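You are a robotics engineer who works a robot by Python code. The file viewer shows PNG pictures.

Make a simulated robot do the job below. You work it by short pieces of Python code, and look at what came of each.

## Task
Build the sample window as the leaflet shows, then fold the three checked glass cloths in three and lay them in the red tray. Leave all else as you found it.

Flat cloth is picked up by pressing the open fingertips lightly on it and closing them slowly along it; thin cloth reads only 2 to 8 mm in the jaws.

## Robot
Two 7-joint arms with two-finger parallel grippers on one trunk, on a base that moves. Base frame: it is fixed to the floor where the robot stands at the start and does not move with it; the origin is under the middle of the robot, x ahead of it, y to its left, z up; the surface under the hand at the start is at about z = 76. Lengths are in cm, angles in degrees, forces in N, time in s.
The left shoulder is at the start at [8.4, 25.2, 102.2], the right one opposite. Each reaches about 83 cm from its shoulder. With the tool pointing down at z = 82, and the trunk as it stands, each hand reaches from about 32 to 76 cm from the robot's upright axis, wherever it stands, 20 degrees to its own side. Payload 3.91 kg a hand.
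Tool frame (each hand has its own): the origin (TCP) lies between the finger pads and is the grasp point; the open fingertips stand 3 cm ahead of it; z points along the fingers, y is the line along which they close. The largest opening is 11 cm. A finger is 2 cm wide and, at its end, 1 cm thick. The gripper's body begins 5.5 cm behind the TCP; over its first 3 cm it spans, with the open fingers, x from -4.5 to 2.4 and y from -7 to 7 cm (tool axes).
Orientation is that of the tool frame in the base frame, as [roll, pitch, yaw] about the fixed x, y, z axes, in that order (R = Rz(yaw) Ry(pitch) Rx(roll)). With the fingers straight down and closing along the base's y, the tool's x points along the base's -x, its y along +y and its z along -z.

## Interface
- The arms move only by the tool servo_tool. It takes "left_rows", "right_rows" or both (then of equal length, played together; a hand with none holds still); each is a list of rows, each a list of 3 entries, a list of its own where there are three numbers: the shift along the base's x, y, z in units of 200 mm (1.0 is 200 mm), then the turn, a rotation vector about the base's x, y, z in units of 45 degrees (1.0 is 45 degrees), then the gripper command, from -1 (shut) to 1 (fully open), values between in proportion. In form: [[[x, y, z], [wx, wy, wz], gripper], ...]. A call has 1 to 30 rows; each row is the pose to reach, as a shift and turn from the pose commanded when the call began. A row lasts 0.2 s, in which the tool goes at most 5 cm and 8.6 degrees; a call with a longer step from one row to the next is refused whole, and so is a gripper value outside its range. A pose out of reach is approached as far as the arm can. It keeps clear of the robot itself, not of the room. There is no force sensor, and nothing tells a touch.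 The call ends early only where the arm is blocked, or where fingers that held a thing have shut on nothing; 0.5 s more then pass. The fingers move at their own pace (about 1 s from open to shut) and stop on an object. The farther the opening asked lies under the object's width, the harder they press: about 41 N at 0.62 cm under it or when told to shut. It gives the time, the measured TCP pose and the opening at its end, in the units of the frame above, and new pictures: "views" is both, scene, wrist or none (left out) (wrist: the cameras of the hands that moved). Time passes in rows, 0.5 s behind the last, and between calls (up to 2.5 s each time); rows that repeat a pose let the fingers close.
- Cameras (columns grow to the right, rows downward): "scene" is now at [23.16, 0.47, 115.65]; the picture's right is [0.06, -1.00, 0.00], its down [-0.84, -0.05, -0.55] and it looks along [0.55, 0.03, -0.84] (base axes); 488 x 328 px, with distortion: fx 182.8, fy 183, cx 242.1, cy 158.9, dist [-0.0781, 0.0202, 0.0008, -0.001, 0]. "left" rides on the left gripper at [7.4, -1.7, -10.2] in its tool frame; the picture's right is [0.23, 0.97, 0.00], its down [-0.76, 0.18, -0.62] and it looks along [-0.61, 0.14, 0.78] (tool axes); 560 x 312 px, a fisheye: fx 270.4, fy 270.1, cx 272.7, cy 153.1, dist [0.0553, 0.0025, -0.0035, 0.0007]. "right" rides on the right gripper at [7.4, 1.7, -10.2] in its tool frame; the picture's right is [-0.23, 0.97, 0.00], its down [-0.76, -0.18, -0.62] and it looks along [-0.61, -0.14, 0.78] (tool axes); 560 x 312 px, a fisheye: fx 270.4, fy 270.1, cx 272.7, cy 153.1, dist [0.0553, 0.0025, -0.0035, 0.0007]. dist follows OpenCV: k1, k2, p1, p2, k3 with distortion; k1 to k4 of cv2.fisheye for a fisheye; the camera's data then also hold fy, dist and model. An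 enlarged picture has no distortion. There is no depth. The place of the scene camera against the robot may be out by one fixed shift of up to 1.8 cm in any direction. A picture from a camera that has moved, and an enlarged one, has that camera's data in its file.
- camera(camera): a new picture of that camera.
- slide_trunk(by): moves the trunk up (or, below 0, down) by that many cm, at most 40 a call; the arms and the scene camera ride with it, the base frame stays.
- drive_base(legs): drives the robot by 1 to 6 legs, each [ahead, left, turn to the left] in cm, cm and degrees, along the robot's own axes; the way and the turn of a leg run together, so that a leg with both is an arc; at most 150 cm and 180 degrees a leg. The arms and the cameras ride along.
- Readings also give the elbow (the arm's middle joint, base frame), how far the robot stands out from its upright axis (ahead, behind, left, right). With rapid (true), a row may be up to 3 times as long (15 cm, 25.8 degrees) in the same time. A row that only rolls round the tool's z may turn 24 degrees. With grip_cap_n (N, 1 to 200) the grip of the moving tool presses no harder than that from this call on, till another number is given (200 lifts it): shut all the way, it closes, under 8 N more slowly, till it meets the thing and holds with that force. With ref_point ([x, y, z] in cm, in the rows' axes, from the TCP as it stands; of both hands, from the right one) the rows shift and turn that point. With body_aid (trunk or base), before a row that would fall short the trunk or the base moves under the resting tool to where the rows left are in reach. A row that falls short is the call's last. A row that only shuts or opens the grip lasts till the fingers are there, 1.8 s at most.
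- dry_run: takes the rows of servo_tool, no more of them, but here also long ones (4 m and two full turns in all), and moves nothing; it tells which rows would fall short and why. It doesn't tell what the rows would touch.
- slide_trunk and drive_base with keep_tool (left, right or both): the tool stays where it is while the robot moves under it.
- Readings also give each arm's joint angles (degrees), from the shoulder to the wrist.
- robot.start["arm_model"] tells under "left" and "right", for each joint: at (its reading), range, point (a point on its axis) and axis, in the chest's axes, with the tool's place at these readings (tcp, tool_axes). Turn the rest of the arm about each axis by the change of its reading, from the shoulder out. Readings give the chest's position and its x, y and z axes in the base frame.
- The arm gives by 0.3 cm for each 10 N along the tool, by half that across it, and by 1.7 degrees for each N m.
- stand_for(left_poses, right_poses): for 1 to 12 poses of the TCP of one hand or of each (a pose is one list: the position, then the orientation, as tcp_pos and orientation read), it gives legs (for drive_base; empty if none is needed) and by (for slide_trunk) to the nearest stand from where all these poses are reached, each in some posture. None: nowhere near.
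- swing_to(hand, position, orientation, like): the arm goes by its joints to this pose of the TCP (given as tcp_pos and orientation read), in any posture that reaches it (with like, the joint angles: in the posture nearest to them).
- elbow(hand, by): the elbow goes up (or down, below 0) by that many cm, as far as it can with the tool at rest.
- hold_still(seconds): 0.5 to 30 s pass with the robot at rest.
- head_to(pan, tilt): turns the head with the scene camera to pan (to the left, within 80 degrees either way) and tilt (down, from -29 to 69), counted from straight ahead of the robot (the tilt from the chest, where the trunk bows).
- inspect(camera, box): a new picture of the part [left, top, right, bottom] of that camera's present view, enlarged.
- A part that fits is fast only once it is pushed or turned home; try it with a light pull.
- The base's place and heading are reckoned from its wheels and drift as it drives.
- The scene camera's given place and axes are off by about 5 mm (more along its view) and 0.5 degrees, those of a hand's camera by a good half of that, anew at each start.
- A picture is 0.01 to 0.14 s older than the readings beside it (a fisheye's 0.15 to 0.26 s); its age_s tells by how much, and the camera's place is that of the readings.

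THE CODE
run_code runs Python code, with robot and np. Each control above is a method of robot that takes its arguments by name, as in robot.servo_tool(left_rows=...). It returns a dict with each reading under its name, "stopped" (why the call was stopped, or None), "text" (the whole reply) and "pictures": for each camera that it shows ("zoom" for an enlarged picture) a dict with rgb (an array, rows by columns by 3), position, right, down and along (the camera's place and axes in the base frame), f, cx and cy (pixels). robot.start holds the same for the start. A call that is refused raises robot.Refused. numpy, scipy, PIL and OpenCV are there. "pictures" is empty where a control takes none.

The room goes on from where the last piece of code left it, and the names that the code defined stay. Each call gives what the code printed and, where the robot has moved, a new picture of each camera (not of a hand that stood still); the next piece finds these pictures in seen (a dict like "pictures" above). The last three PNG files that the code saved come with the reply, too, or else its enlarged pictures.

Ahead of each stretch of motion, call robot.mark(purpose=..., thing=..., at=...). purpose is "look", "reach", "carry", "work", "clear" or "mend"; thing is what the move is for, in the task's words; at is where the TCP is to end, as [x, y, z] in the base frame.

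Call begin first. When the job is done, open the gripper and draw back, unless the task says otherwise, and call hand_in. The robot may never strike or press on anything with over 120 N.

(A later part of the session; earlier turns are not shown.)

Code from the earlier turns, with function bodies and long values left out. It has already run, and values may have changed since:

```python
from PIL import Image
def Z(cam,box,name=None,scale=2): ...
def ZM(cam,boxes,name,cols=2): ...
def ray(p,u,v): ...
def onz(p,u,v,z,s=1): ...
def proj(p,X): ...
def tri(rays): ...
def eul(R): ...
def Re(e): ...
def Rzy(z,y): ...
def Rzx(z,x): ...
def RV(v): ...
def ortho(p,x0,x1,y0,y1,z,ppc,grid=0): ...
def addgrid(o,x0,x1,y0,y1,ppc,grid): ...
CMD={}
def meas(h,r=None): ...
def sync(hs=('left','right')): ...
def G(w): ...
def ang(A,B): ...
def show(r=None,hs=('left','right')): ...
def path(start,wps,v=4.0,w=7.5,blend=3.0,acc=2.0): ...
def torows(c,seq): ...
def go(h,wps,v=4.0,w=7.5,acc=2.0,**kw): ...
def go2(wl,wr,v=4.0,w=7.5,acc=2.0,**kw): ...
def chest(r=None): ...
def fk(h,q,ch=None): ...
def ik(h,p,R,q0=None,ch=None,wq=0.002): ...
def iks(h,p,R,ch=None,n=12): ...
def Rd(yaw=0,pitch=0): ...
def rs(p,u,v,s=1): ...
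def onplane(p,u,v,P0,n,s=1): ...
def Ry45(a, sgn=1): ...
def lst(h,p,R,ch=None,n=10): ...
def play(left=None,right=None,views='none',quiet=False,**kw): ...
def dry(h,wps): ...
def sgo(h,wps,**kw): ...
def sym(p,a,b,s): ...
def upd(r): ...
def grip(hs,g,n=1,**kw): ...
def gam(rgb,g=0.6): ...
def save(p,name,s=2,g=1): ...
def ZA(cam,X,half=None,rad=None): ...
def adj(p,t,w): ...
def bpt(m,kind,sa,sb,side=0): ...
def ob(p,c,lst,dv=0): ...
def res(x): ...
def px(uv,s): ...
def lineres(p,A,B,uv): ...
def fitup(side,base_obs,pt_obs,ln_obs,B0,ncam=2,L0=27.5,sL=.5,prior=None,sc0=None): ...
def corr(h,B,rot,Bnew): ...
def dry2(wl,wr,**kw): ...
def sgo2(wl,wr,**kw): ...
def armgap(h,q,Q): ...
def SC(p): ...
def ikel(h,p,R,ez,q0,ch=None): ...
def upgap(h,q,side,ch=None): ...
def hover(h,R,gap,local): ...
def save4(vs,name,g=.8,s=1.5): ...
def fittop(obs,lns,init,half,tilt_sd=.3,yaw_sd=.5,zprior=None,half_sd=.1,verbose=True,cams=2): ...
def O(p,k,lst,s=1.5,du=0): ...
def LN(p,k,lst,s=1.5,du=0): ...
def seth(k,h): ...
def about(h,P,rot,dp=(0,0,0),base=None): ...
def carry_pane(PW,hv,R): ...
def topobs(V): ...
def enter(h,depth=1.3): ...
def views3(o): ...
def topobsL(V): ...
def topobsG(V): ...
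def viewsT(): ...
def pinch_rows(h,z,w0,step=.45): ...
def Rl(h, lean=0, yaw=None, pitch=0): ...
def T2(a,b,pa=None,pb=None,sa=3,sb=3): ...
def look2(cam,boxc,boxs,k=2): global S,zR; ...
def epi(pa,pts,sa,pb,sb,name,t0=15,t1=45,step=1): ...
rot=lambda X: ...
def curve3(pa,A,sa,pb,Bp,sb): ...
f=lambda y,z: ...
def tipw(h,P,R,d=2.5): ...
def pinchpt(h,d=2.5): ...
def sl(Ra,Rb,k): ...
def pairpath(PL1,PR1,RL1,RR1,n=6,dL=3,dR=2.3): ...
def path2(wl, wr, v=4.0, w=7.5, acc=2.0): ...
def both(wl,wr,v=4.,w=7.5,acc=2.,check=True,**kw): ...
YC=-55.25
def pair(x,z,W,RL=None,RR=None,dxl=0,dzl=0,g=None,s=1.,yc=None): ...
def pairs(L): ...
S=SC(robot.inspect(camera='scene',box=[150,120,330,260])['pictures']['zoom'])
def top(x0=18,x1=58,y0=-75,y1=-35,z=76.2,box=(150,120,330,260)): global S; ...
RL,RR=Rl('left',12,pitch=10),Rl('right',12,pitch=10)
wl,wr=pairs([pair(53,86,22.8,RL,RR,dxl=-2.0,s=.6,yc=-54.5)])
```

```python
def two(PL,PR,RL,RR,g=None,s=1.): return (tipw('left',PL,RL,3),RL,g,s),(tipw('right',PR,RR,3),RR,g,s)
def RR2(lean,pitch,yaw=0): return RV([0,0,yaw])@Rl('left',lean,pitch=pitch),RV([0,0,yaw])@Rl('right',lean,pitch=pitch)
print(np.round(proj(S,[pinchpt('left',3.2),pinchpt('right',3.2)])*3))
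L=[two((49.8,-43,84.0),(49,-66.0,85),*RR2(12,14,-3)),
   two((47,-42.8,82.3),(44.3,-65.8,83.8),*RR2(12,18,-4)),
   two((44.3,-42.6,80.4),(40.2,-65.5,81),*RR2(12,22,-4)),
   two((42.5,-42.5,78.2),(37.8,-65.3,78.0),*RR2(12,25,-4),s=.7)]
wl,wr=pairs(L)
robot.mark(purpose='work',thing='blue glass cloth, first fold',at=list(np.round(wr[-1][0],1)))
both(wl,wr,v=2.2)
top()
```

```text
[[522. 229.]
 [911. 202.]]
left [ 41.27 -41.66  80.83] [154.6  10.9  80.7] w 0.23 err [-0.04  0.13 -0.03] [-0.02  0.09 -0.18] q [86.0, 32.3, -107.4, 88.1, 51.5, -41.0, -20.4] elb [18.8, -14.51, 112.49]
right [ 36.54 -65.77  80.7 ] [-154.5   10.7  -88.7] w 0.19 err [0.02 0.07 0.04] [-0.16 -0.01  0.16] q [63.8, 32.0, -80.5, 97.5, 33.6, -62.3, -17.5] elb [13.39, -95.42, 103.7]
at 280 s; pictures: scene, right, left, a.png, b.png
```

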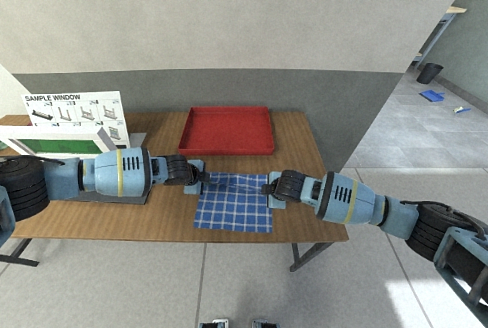

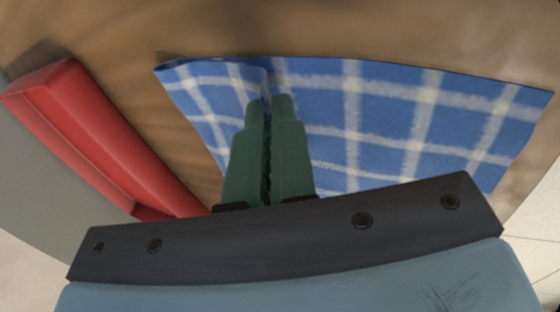

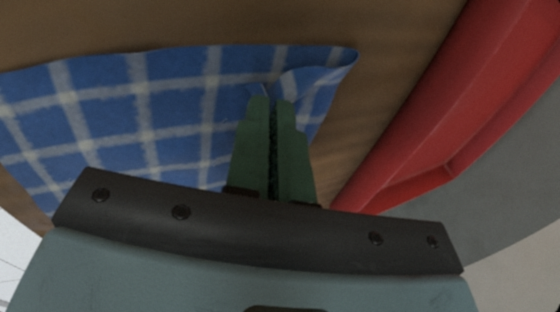

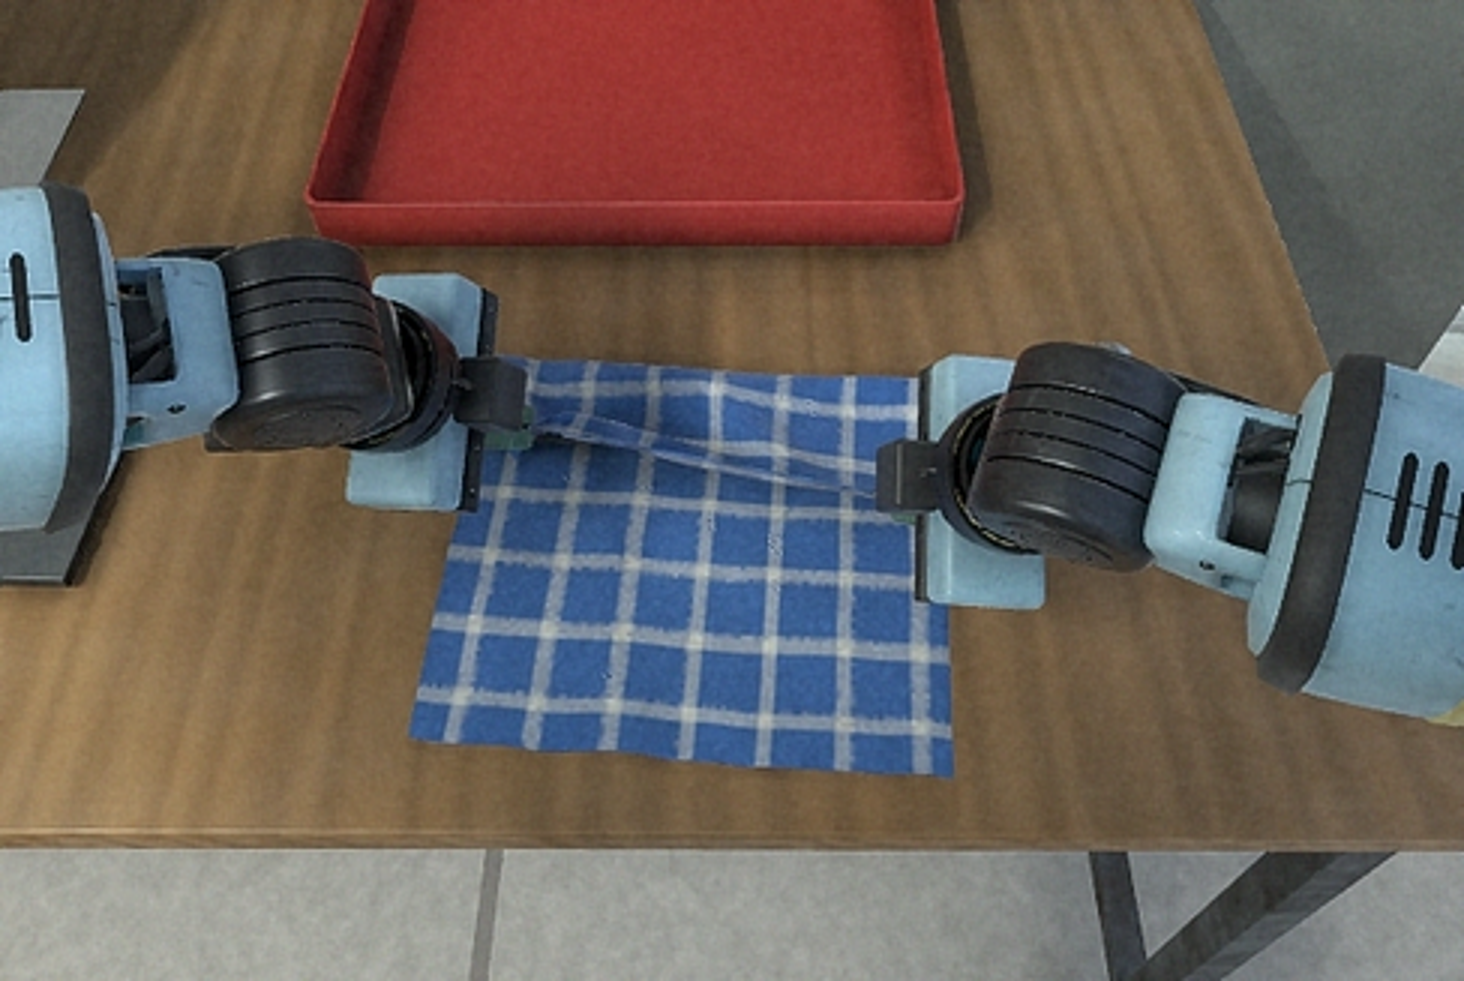

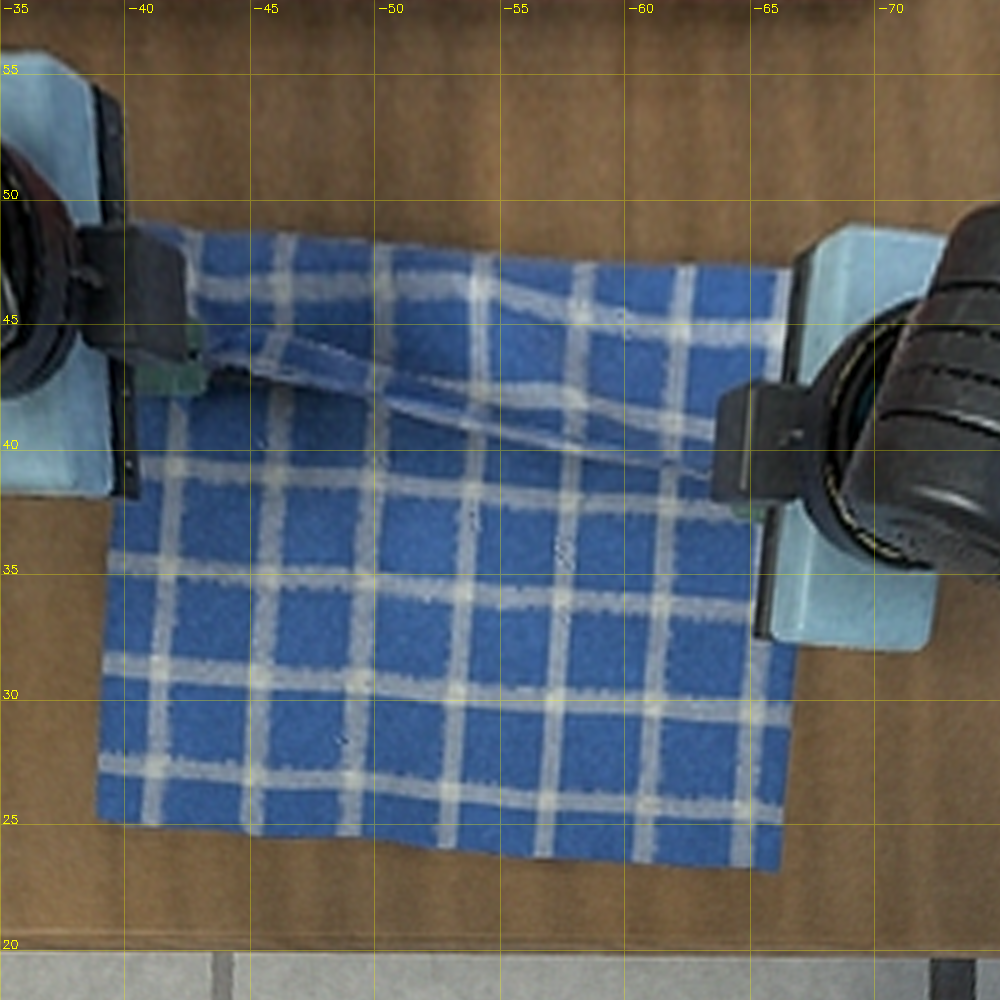

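```python
Ra,Rb=RR2(12,25,-4)
L=[two((42.7,-42.5,78.1),(38.5,-65.3,77.9),Ra,Rb,g=G(1.4)),
   two((42.7,-42.5,78.2),(38.5,-65.3,78.0),Ra,Rb,g=G(2.8))]
wl,wr=pairs(L)
robot.mark(purpose='clear',thing='blue glass cloth, first fold',at=[27,-64.6,84])
play(left=[w[:3] for w in wl]+[wl[-1][:3]],right=[w[:3] for w in wr]+[wr[-1][:3]],quiet=True)
L=[two((37,-42.0,78.8),(33.5,-65,78.8),Ra,Rb,g=G(3),s=.6),
   two((31,-41.4,81.5),(29,-64.8,81.5),*RR2(6,12,-4),g=G(3.6)),
   two((27.4,-41.0,81),(25.7,-64.4,81),*RR2(0,0,-4),g=G(3.6))]
both(*pairs(L),v=2.5)
top()
```

```text
left [ 27.37 -40.95  83.99] [-179.9   -0.1   85.8] w 3.69 err [-0.03  0.05 -0.01] [ 0.11  0.09 -0.2 ] q [91.8, 33.5, -109.6, 106.9, 70.7, -68.3, -14.9] elb [19.4, -13.79, 115.3]
right [ 25.73 -64.38  84.05] [179.9   0.1 -94. ] w 3.61 err [0.03 0.02 0.05] [0.11 0.09 0.  ] q [66.8, 28.2, -79.8, 106.3, 55.9, -90.6, -11.5] elb [15.19, -93.41, 104.42]
at 283 s; pictures: scene, right, left, a.png, b.png
```

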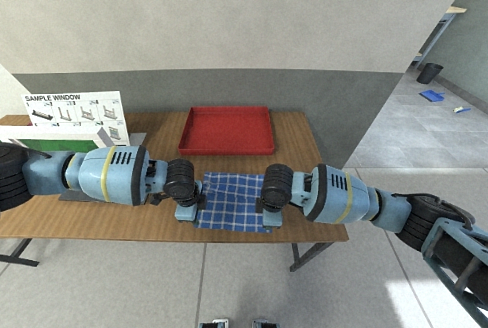

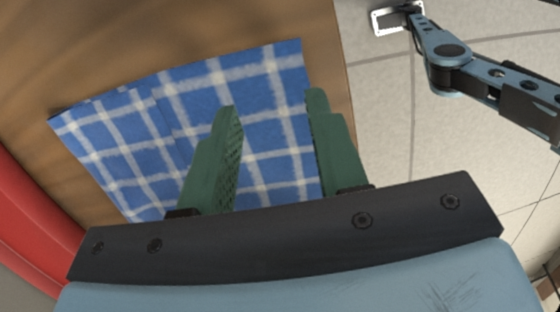

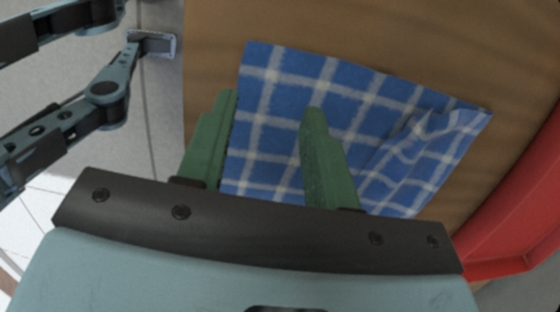

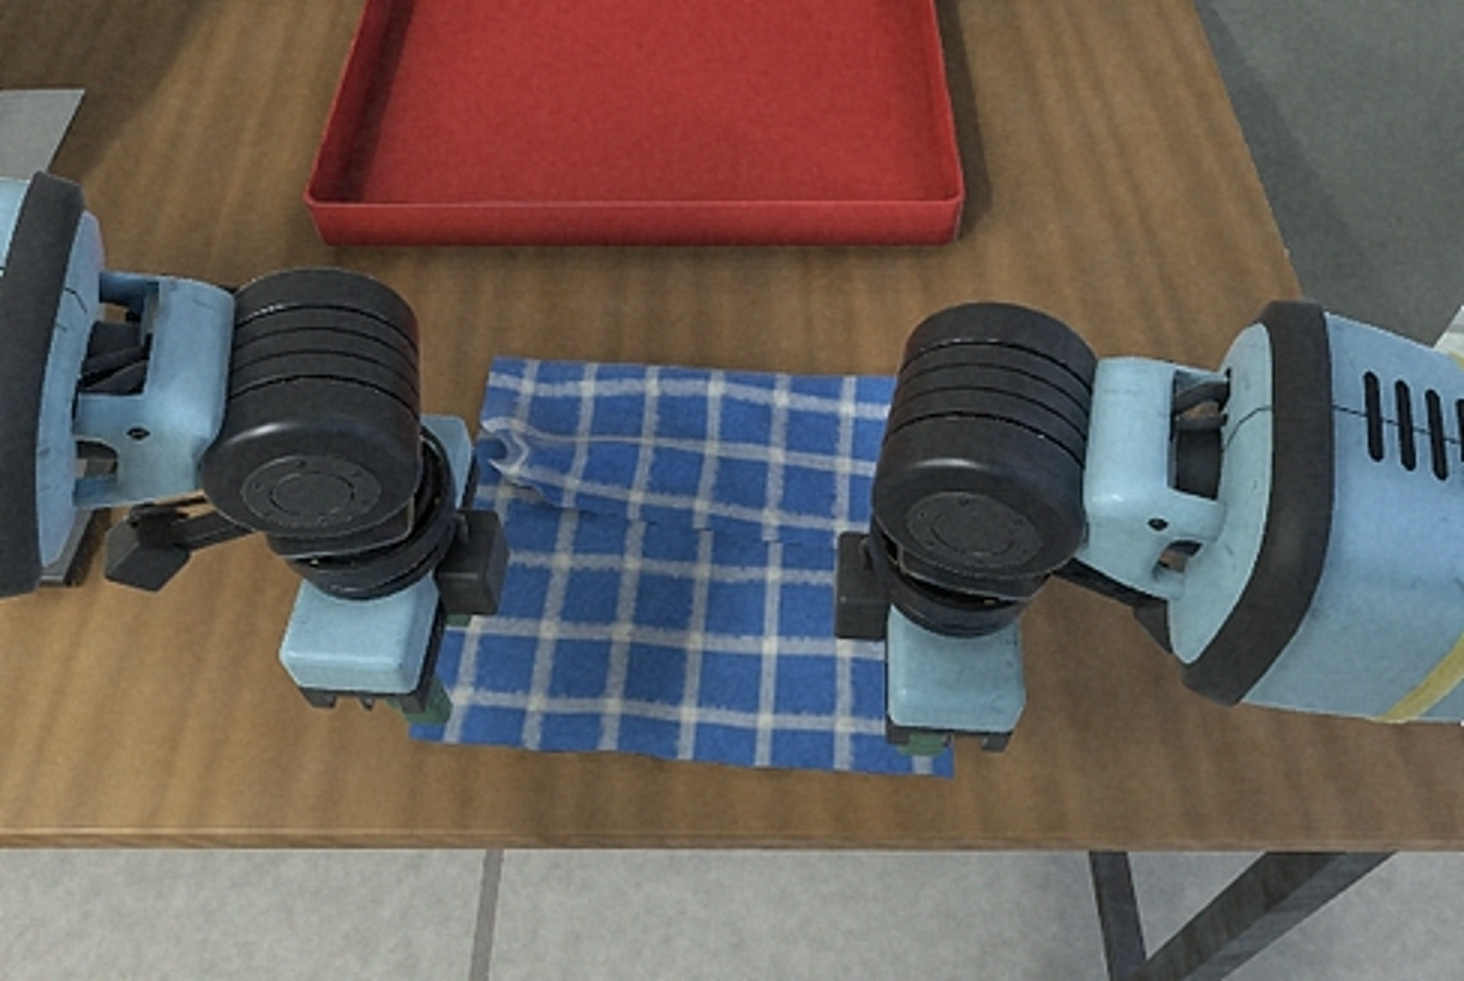

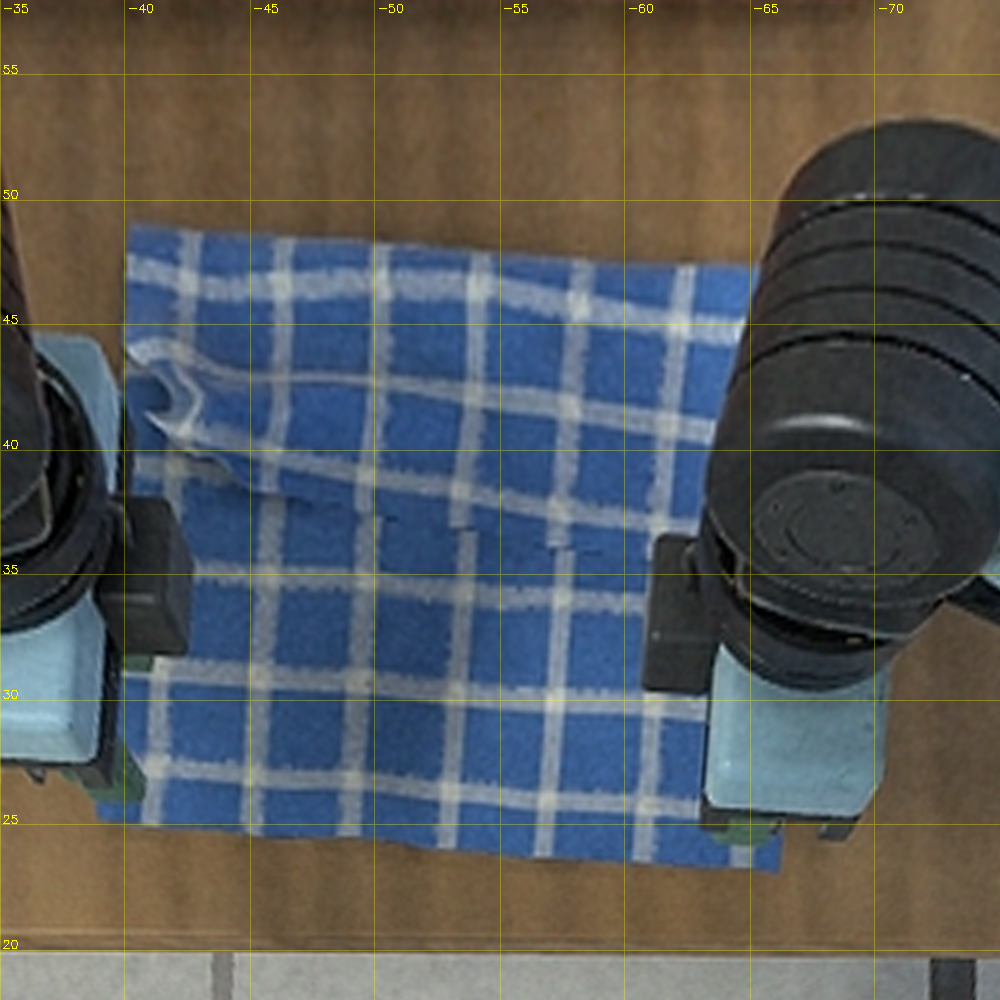

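```python
zl=robot.inspect(camera='left',box=[355,80,495,200])['pictures']['zoom'];save(zl,'b.png',2,0.7)
S5=SC(ZA('scene',[42,-42,77],half=14));save(S5,'a.png',3)
pl=robot.camera(camera='left')['pictures']['left'];pr_=robot.camera(camera='right')['pictures']['right']
Image.fromarray(np.hstack([gam(ortho(pl,18,52,-54,-34,76.2,25,5),.7),ortho(pr_,18,52,-72,-52,76.2,25,5)])).save('c.png')
```

```text
at 283 s; pictures: b.png, a.png, c.png
```

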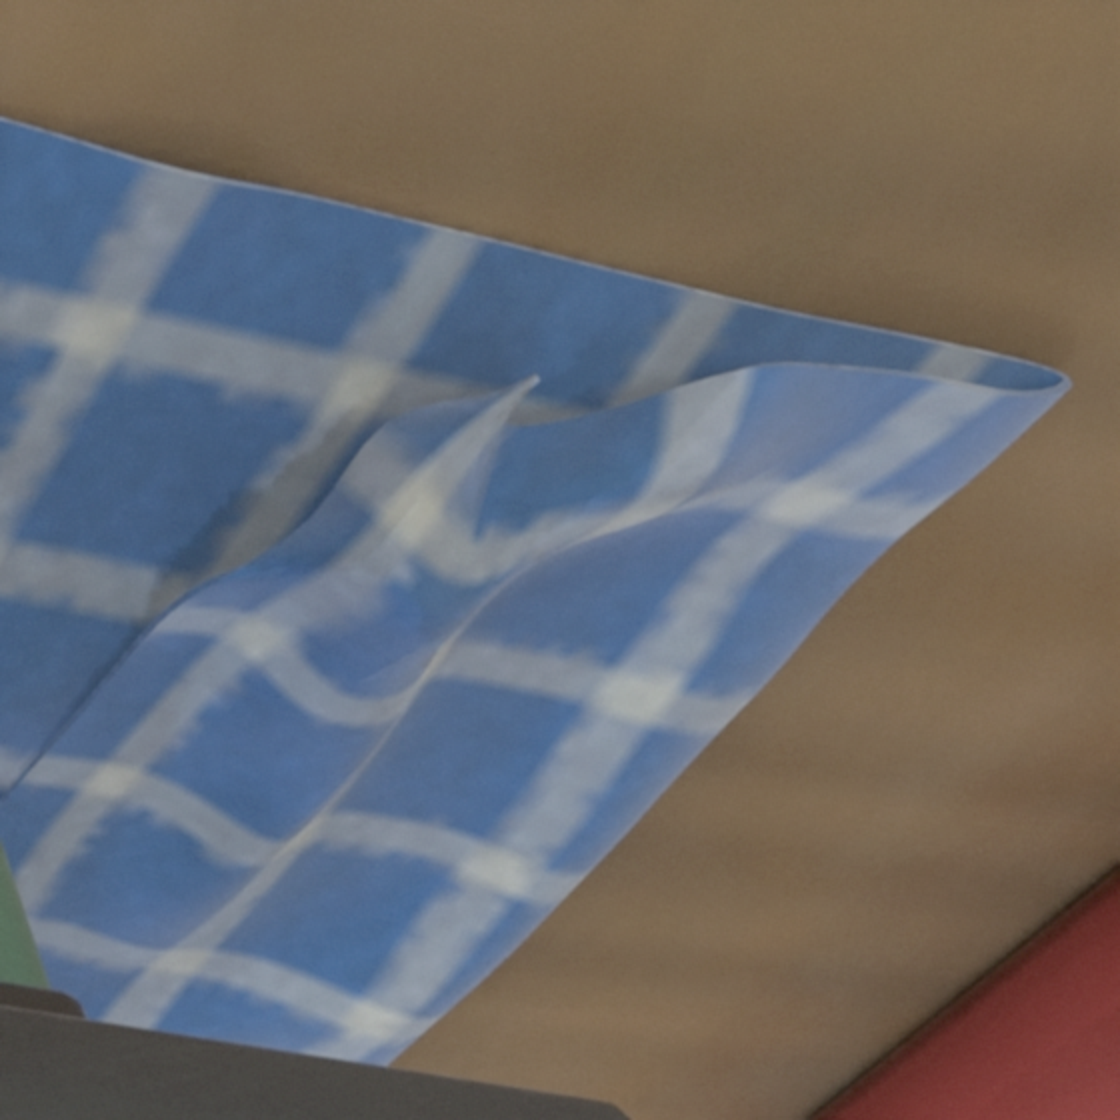

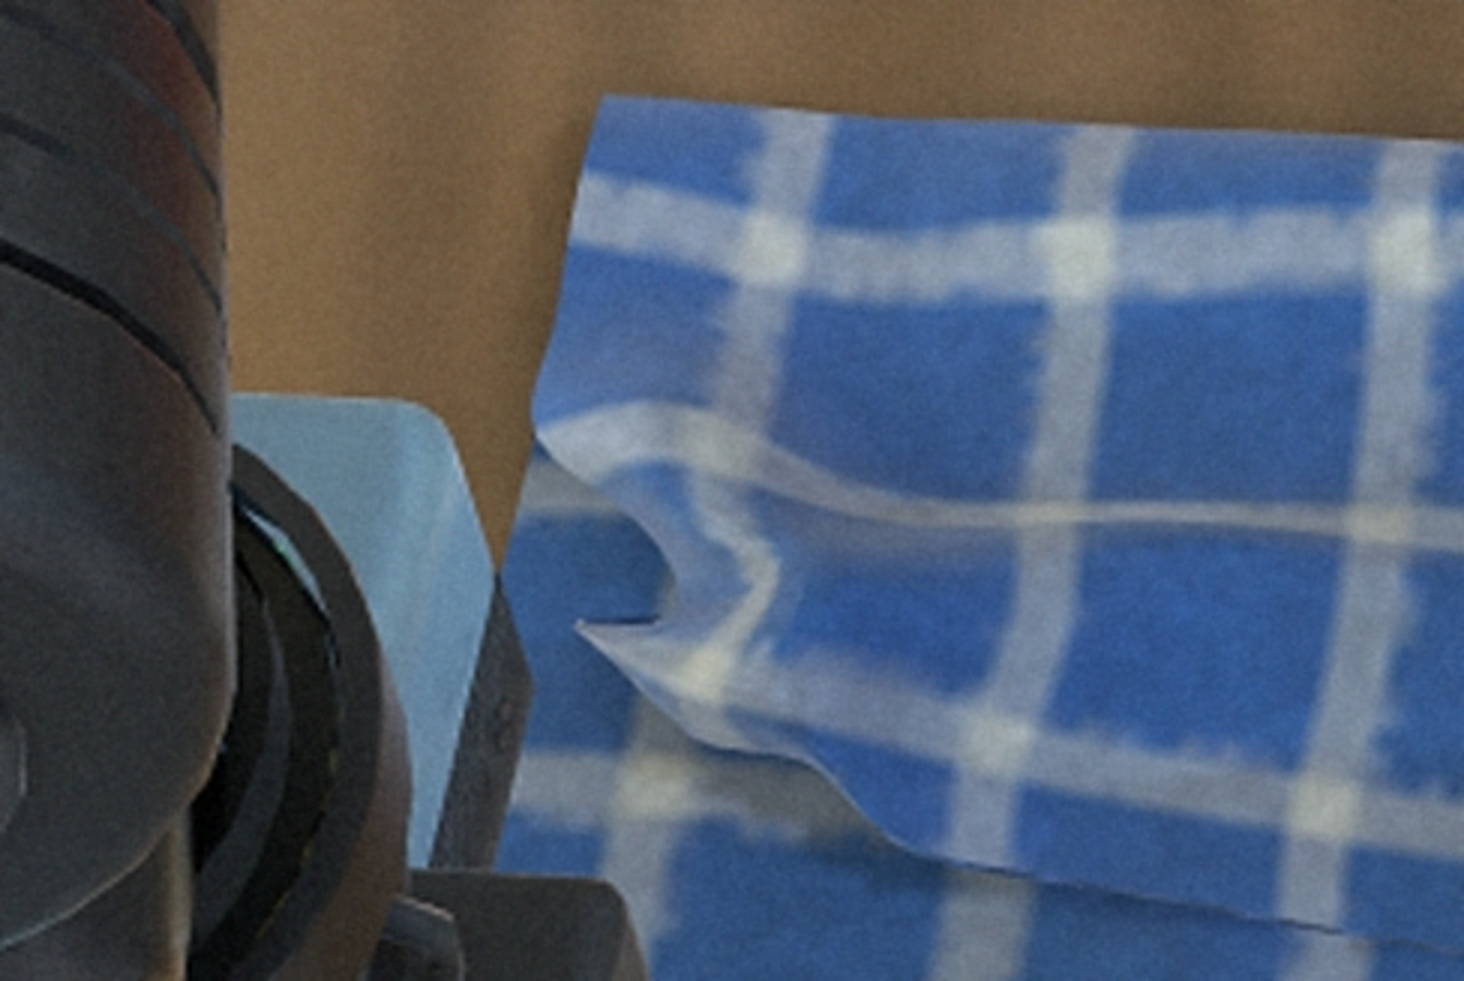

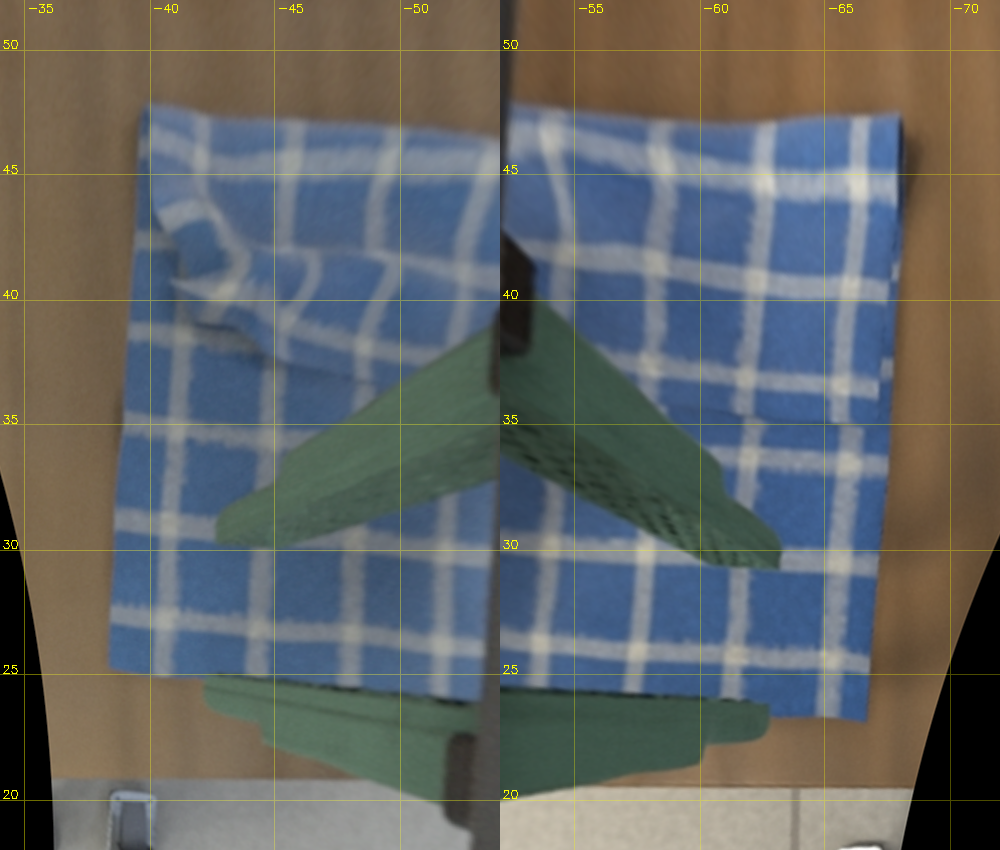

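```python
for n,a,b in [('tip',(538,378),(578,625)),('cross9',(420,515),(705,685)),('humpedge',(750,368),(535,432)),('hump',(690,500),(730,455)),('cross7',(805,505),(772,255)),('apex',(1068,382),(604,97)),('cross9b',(255,638),(995,748)),('low4',(365,388),(655,790)),('trough',(480,575),(765,575)),('h2',(445,655),(1055,513))]:
    print(n,T2(a,b,zl,S5,2,3))
```

```text
tip (array([ 41.27, -40.95,  76.  ]), [0.15, 0.15])
cross9 (array([ 39.96, -42.69,  76.98]), [0.07, 0.07])
humpedge (array([ 43.67, -40.22,  76.35]), [0.18, 0.18])
hump (array([ 43.89, -42.33,  76.14]), [0.19, 0.19])
cross7 (array([ 46.93, -42.52,  75.3 ]), [0.18, 0.18])
apex (array([ 49.45, -40.15,  75.11]), [0.22, 0.22])
cross9b (array([ 39.74, -45.87,  75.73]), [0.18, 0.18])
low4 (array([ 39.67, -41.87,  75.06]), [0.11, 0.11])
trough (array([ 41.13, -43.31,  77.29]), [0.15, 0.15])
h2 (array([ 43.42, -46.2 ,  74.98]), [0.15, 0.15])
at 283 s; pictures: none, as the robot has not moved
```

```python
Ra,Rb=RR2(0,0,-4)
robot.mark(purpose='reach',thing='hem corners of the blue glass cloth',at=[25.7,-65,78.9])
both([((27.45,-40.4,80.5),Ra,G(3.6)),((27.45,-40.4,79.0),Ra,G(3.6),.5)],[((25.7,-64.9,80.5),Rb,G(3.6)),((25.7,-64.9,78.95),Rb,G(3.6))],v=2.5)
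def hc(k=2):
    a=robot.inspect(camera='left',box=[190,10,370,190])['pictures']['zoom'];b=robot.inspect(camera='right',box=[180,10,360,190])['pictures']['zoom']
    im=np.hstack([gam(a['rgb'],.7),b['rgb']]);Image.fromarray(im).resize((int(im.shape[1]*1.4),int(im.shape[0]*1.4)),Image.BICUBIC).save('c.png');return a,b
hc();
```

```text
left [ 27.42 -40.34  78.92] [180.   -0.1  86.2] w 3.53 err [-0.03  0.06 -0.08] [ 0.1  -0.01  0.2 ] q [86.3, 32.1, -111.0, 100.8, 66.6, -64.1, -16.4] elb [18.82, -14.52, 112.49]
right [ 25.75 -64.82  79.09] [-179.9    0.   -93.9] w 3.61 err [0.05 0.08 0.14] [-0.01 -0.1   0.1 ] q [63.1, 27.6, -82.0, 100.5, 51.7, -84.8, -14.3] elb [14.01, -92.99, 102.69]
at 285 s; pictures: scene, right, left, c.png
```

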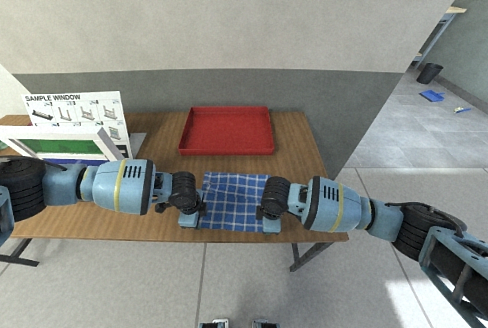

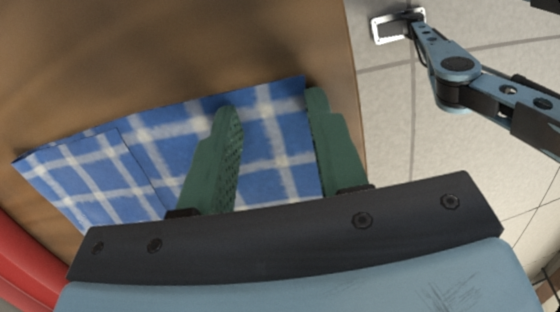

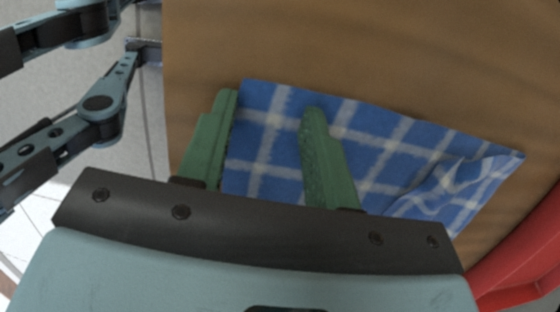

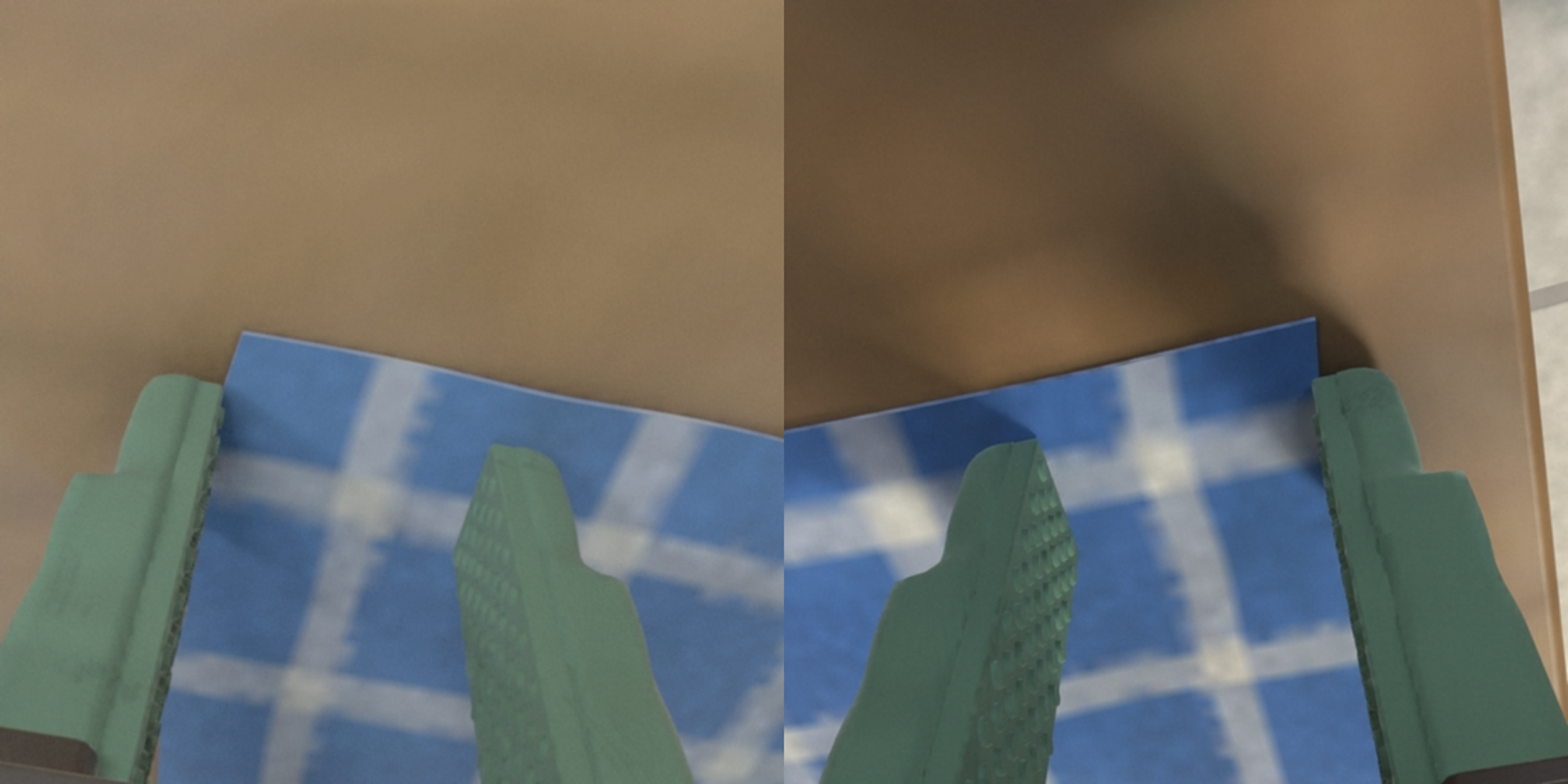

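```python
def pinch2(h,z,w0,dirv,k=0.5,step=.45):
    # close slowly; the TCP moves along dirv by k*(closing) so that one finger stands still for k=.5
    p=CMD[h][0].copy();p[2]=z;R=CMD[h][1];d=np.array(dirv,float)
    ws=[w0]+list(np.arange(w0-step,1.2,-step))+[.7]
    rows=[(p+d*k*(w0-w),R,G(w)) for w in ws]
    pe=p+d*k*(w0-.4)
    return rows+[(pe,R,-1),(pe,R,-1)]
u=np.array([.997,-.07,0])
robot.mark(purpose='reach',thing='hem corners of the blue glass cloth',at=[27,-65,78.8])
play(left=[(np.array([27.45,-40.4,78.65]),Ra,G(3.6))],right=[(np.array([25.7,-64.9,78.85]),Rb,G(3.6))])
play(left=pinch2('left',78.6,3.6,u,.4),right=pinch2('right',78.85,3.6,u,.4))
hc();
```

```text
left [ 27.41 -40.35  78.81] [179.9  -0.1  86.2] w 3.57 err [-0.04  0.05  0.16] [ 0.09 -0.11  0.2 ] q [86.1, 32.1, -111.0, 100.6, 66.4, -63.9, -16.4] elb [18.79, -14.61, 112.4]
right [ 25.76 -64.82  79.08] [-179.9    0.   -93.9] w 3.61 err [0.06 0.08 0.23] [-0.01 -0.1   0.1 ] q [63.1, 27.6, -82.0, 100.5, 51.7, -84.8, -14.3] elb [14.01, -92.99, 102.69]
left [ 28.68 -40.49  78.81] [-179.9    0.1   86.2] w 0.19 err [-0.05 -0.    0.21] [-0.09  0.11  0.2 ] q [86.2, 31.2, -110.3, 97.8, 68.2, -63.7, -18.9] elb [19.11, -14.98, 112.4]
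right [ 26.95 -64.9   79.07] [-179.8    0.3  -94. ] w 0.23 err [-0.03  0.09  0.22] [ 0.29 -0.22 -0.  ] q [63.7, 27.0, -81.4, 98.2, 52.5, -84.1, -16.1] elb [14.29, -92.71, 102.8]
at 287 s; pictures: scene, right, left, c.png
```

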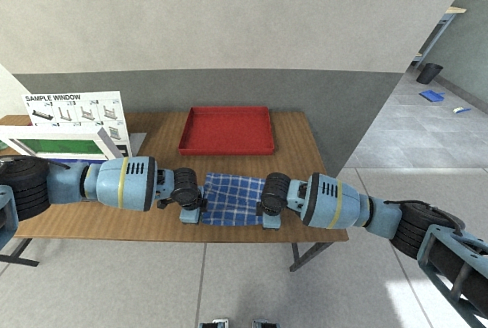

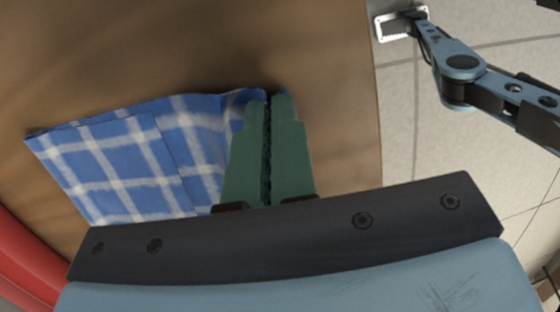

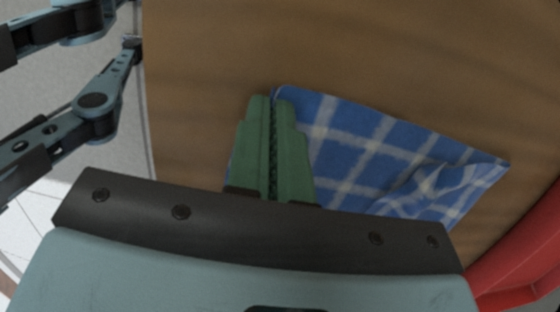

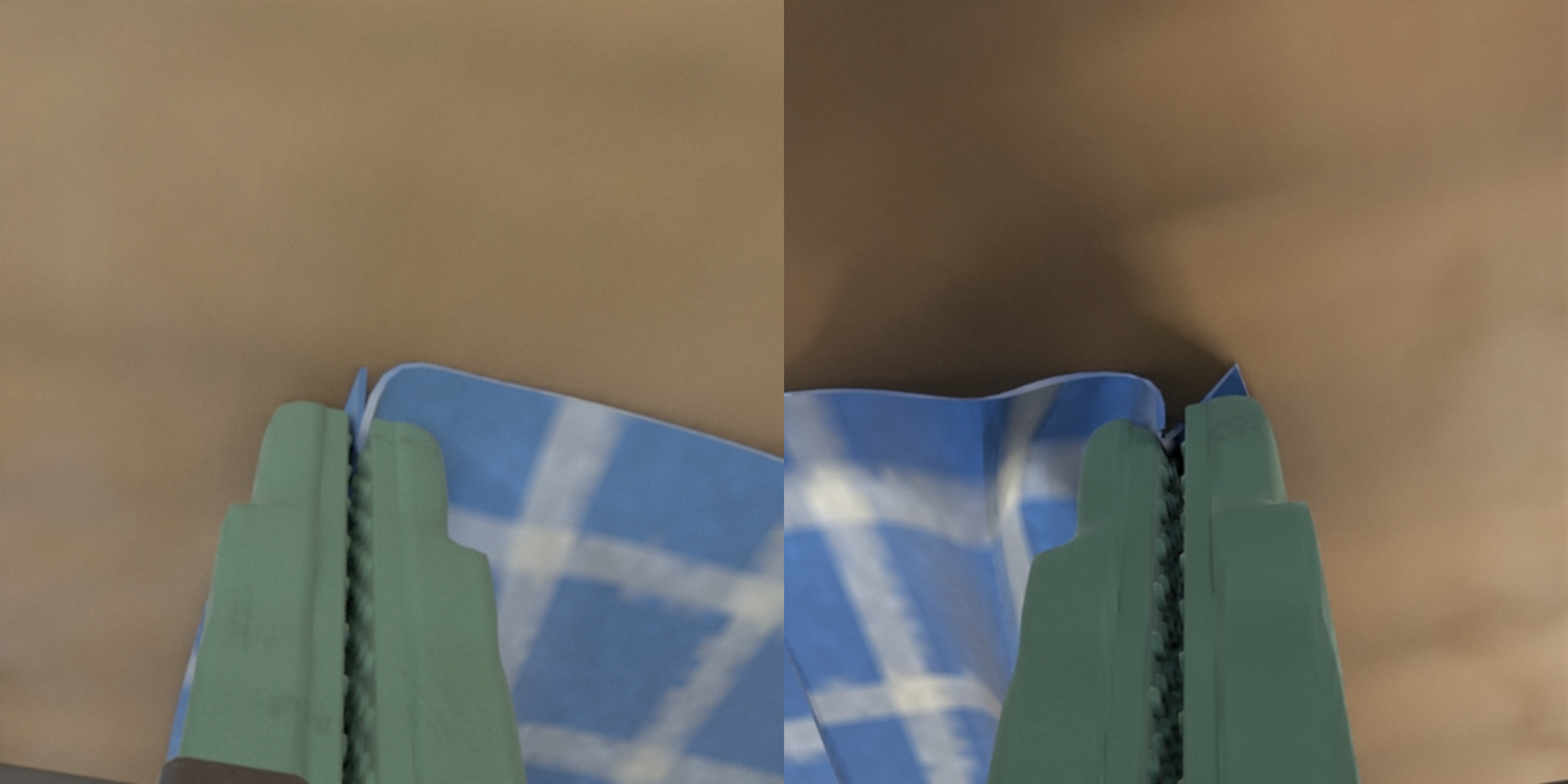

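```python
robot.mark(purpose='work',thing='blue glass cloth, second fold',at=[35,-65.5,86])
L=[two((29.6,-40.7,79.0),(27.6,-65.0,79.2),*RR2(3,-3,-4),s=.7),
   two((32.5,-41.0,81.8),(30.4,-65.2,82.4),*RR2(6,-8,-4)),
   two((36.8,-41.3,83),(34.8,-65.5,83.8),*RR2(8,-12,-4))]
both(*pairs(L),v=2.2)
top();hc();
```

```text
left [ 37.46 -40.88  85.93] [-168.1    7.8   87.8] w 0.19 err [0.01 0.05 0.02] [ 0.02 -0.21  0.16] q [90.6, 26.3, -100.0, 74.7, 96.2, -73.7, -46.1] elb [21.11, -17.8, 114.7]
right [ 35.37 -65.83  86.78] [168.1   7.6 -95.6] w 0.23 err [-0.02  0.13  0.07] [-0.24 -0.19  0.04] q [72.9, 23.9, -71.4, 80.6, 75.0, -89.5, -33.6] elb [17.91, -91.1, 106.99]
at 290 s; pictures: scene, right, left, a.png, b.png, c.png
```

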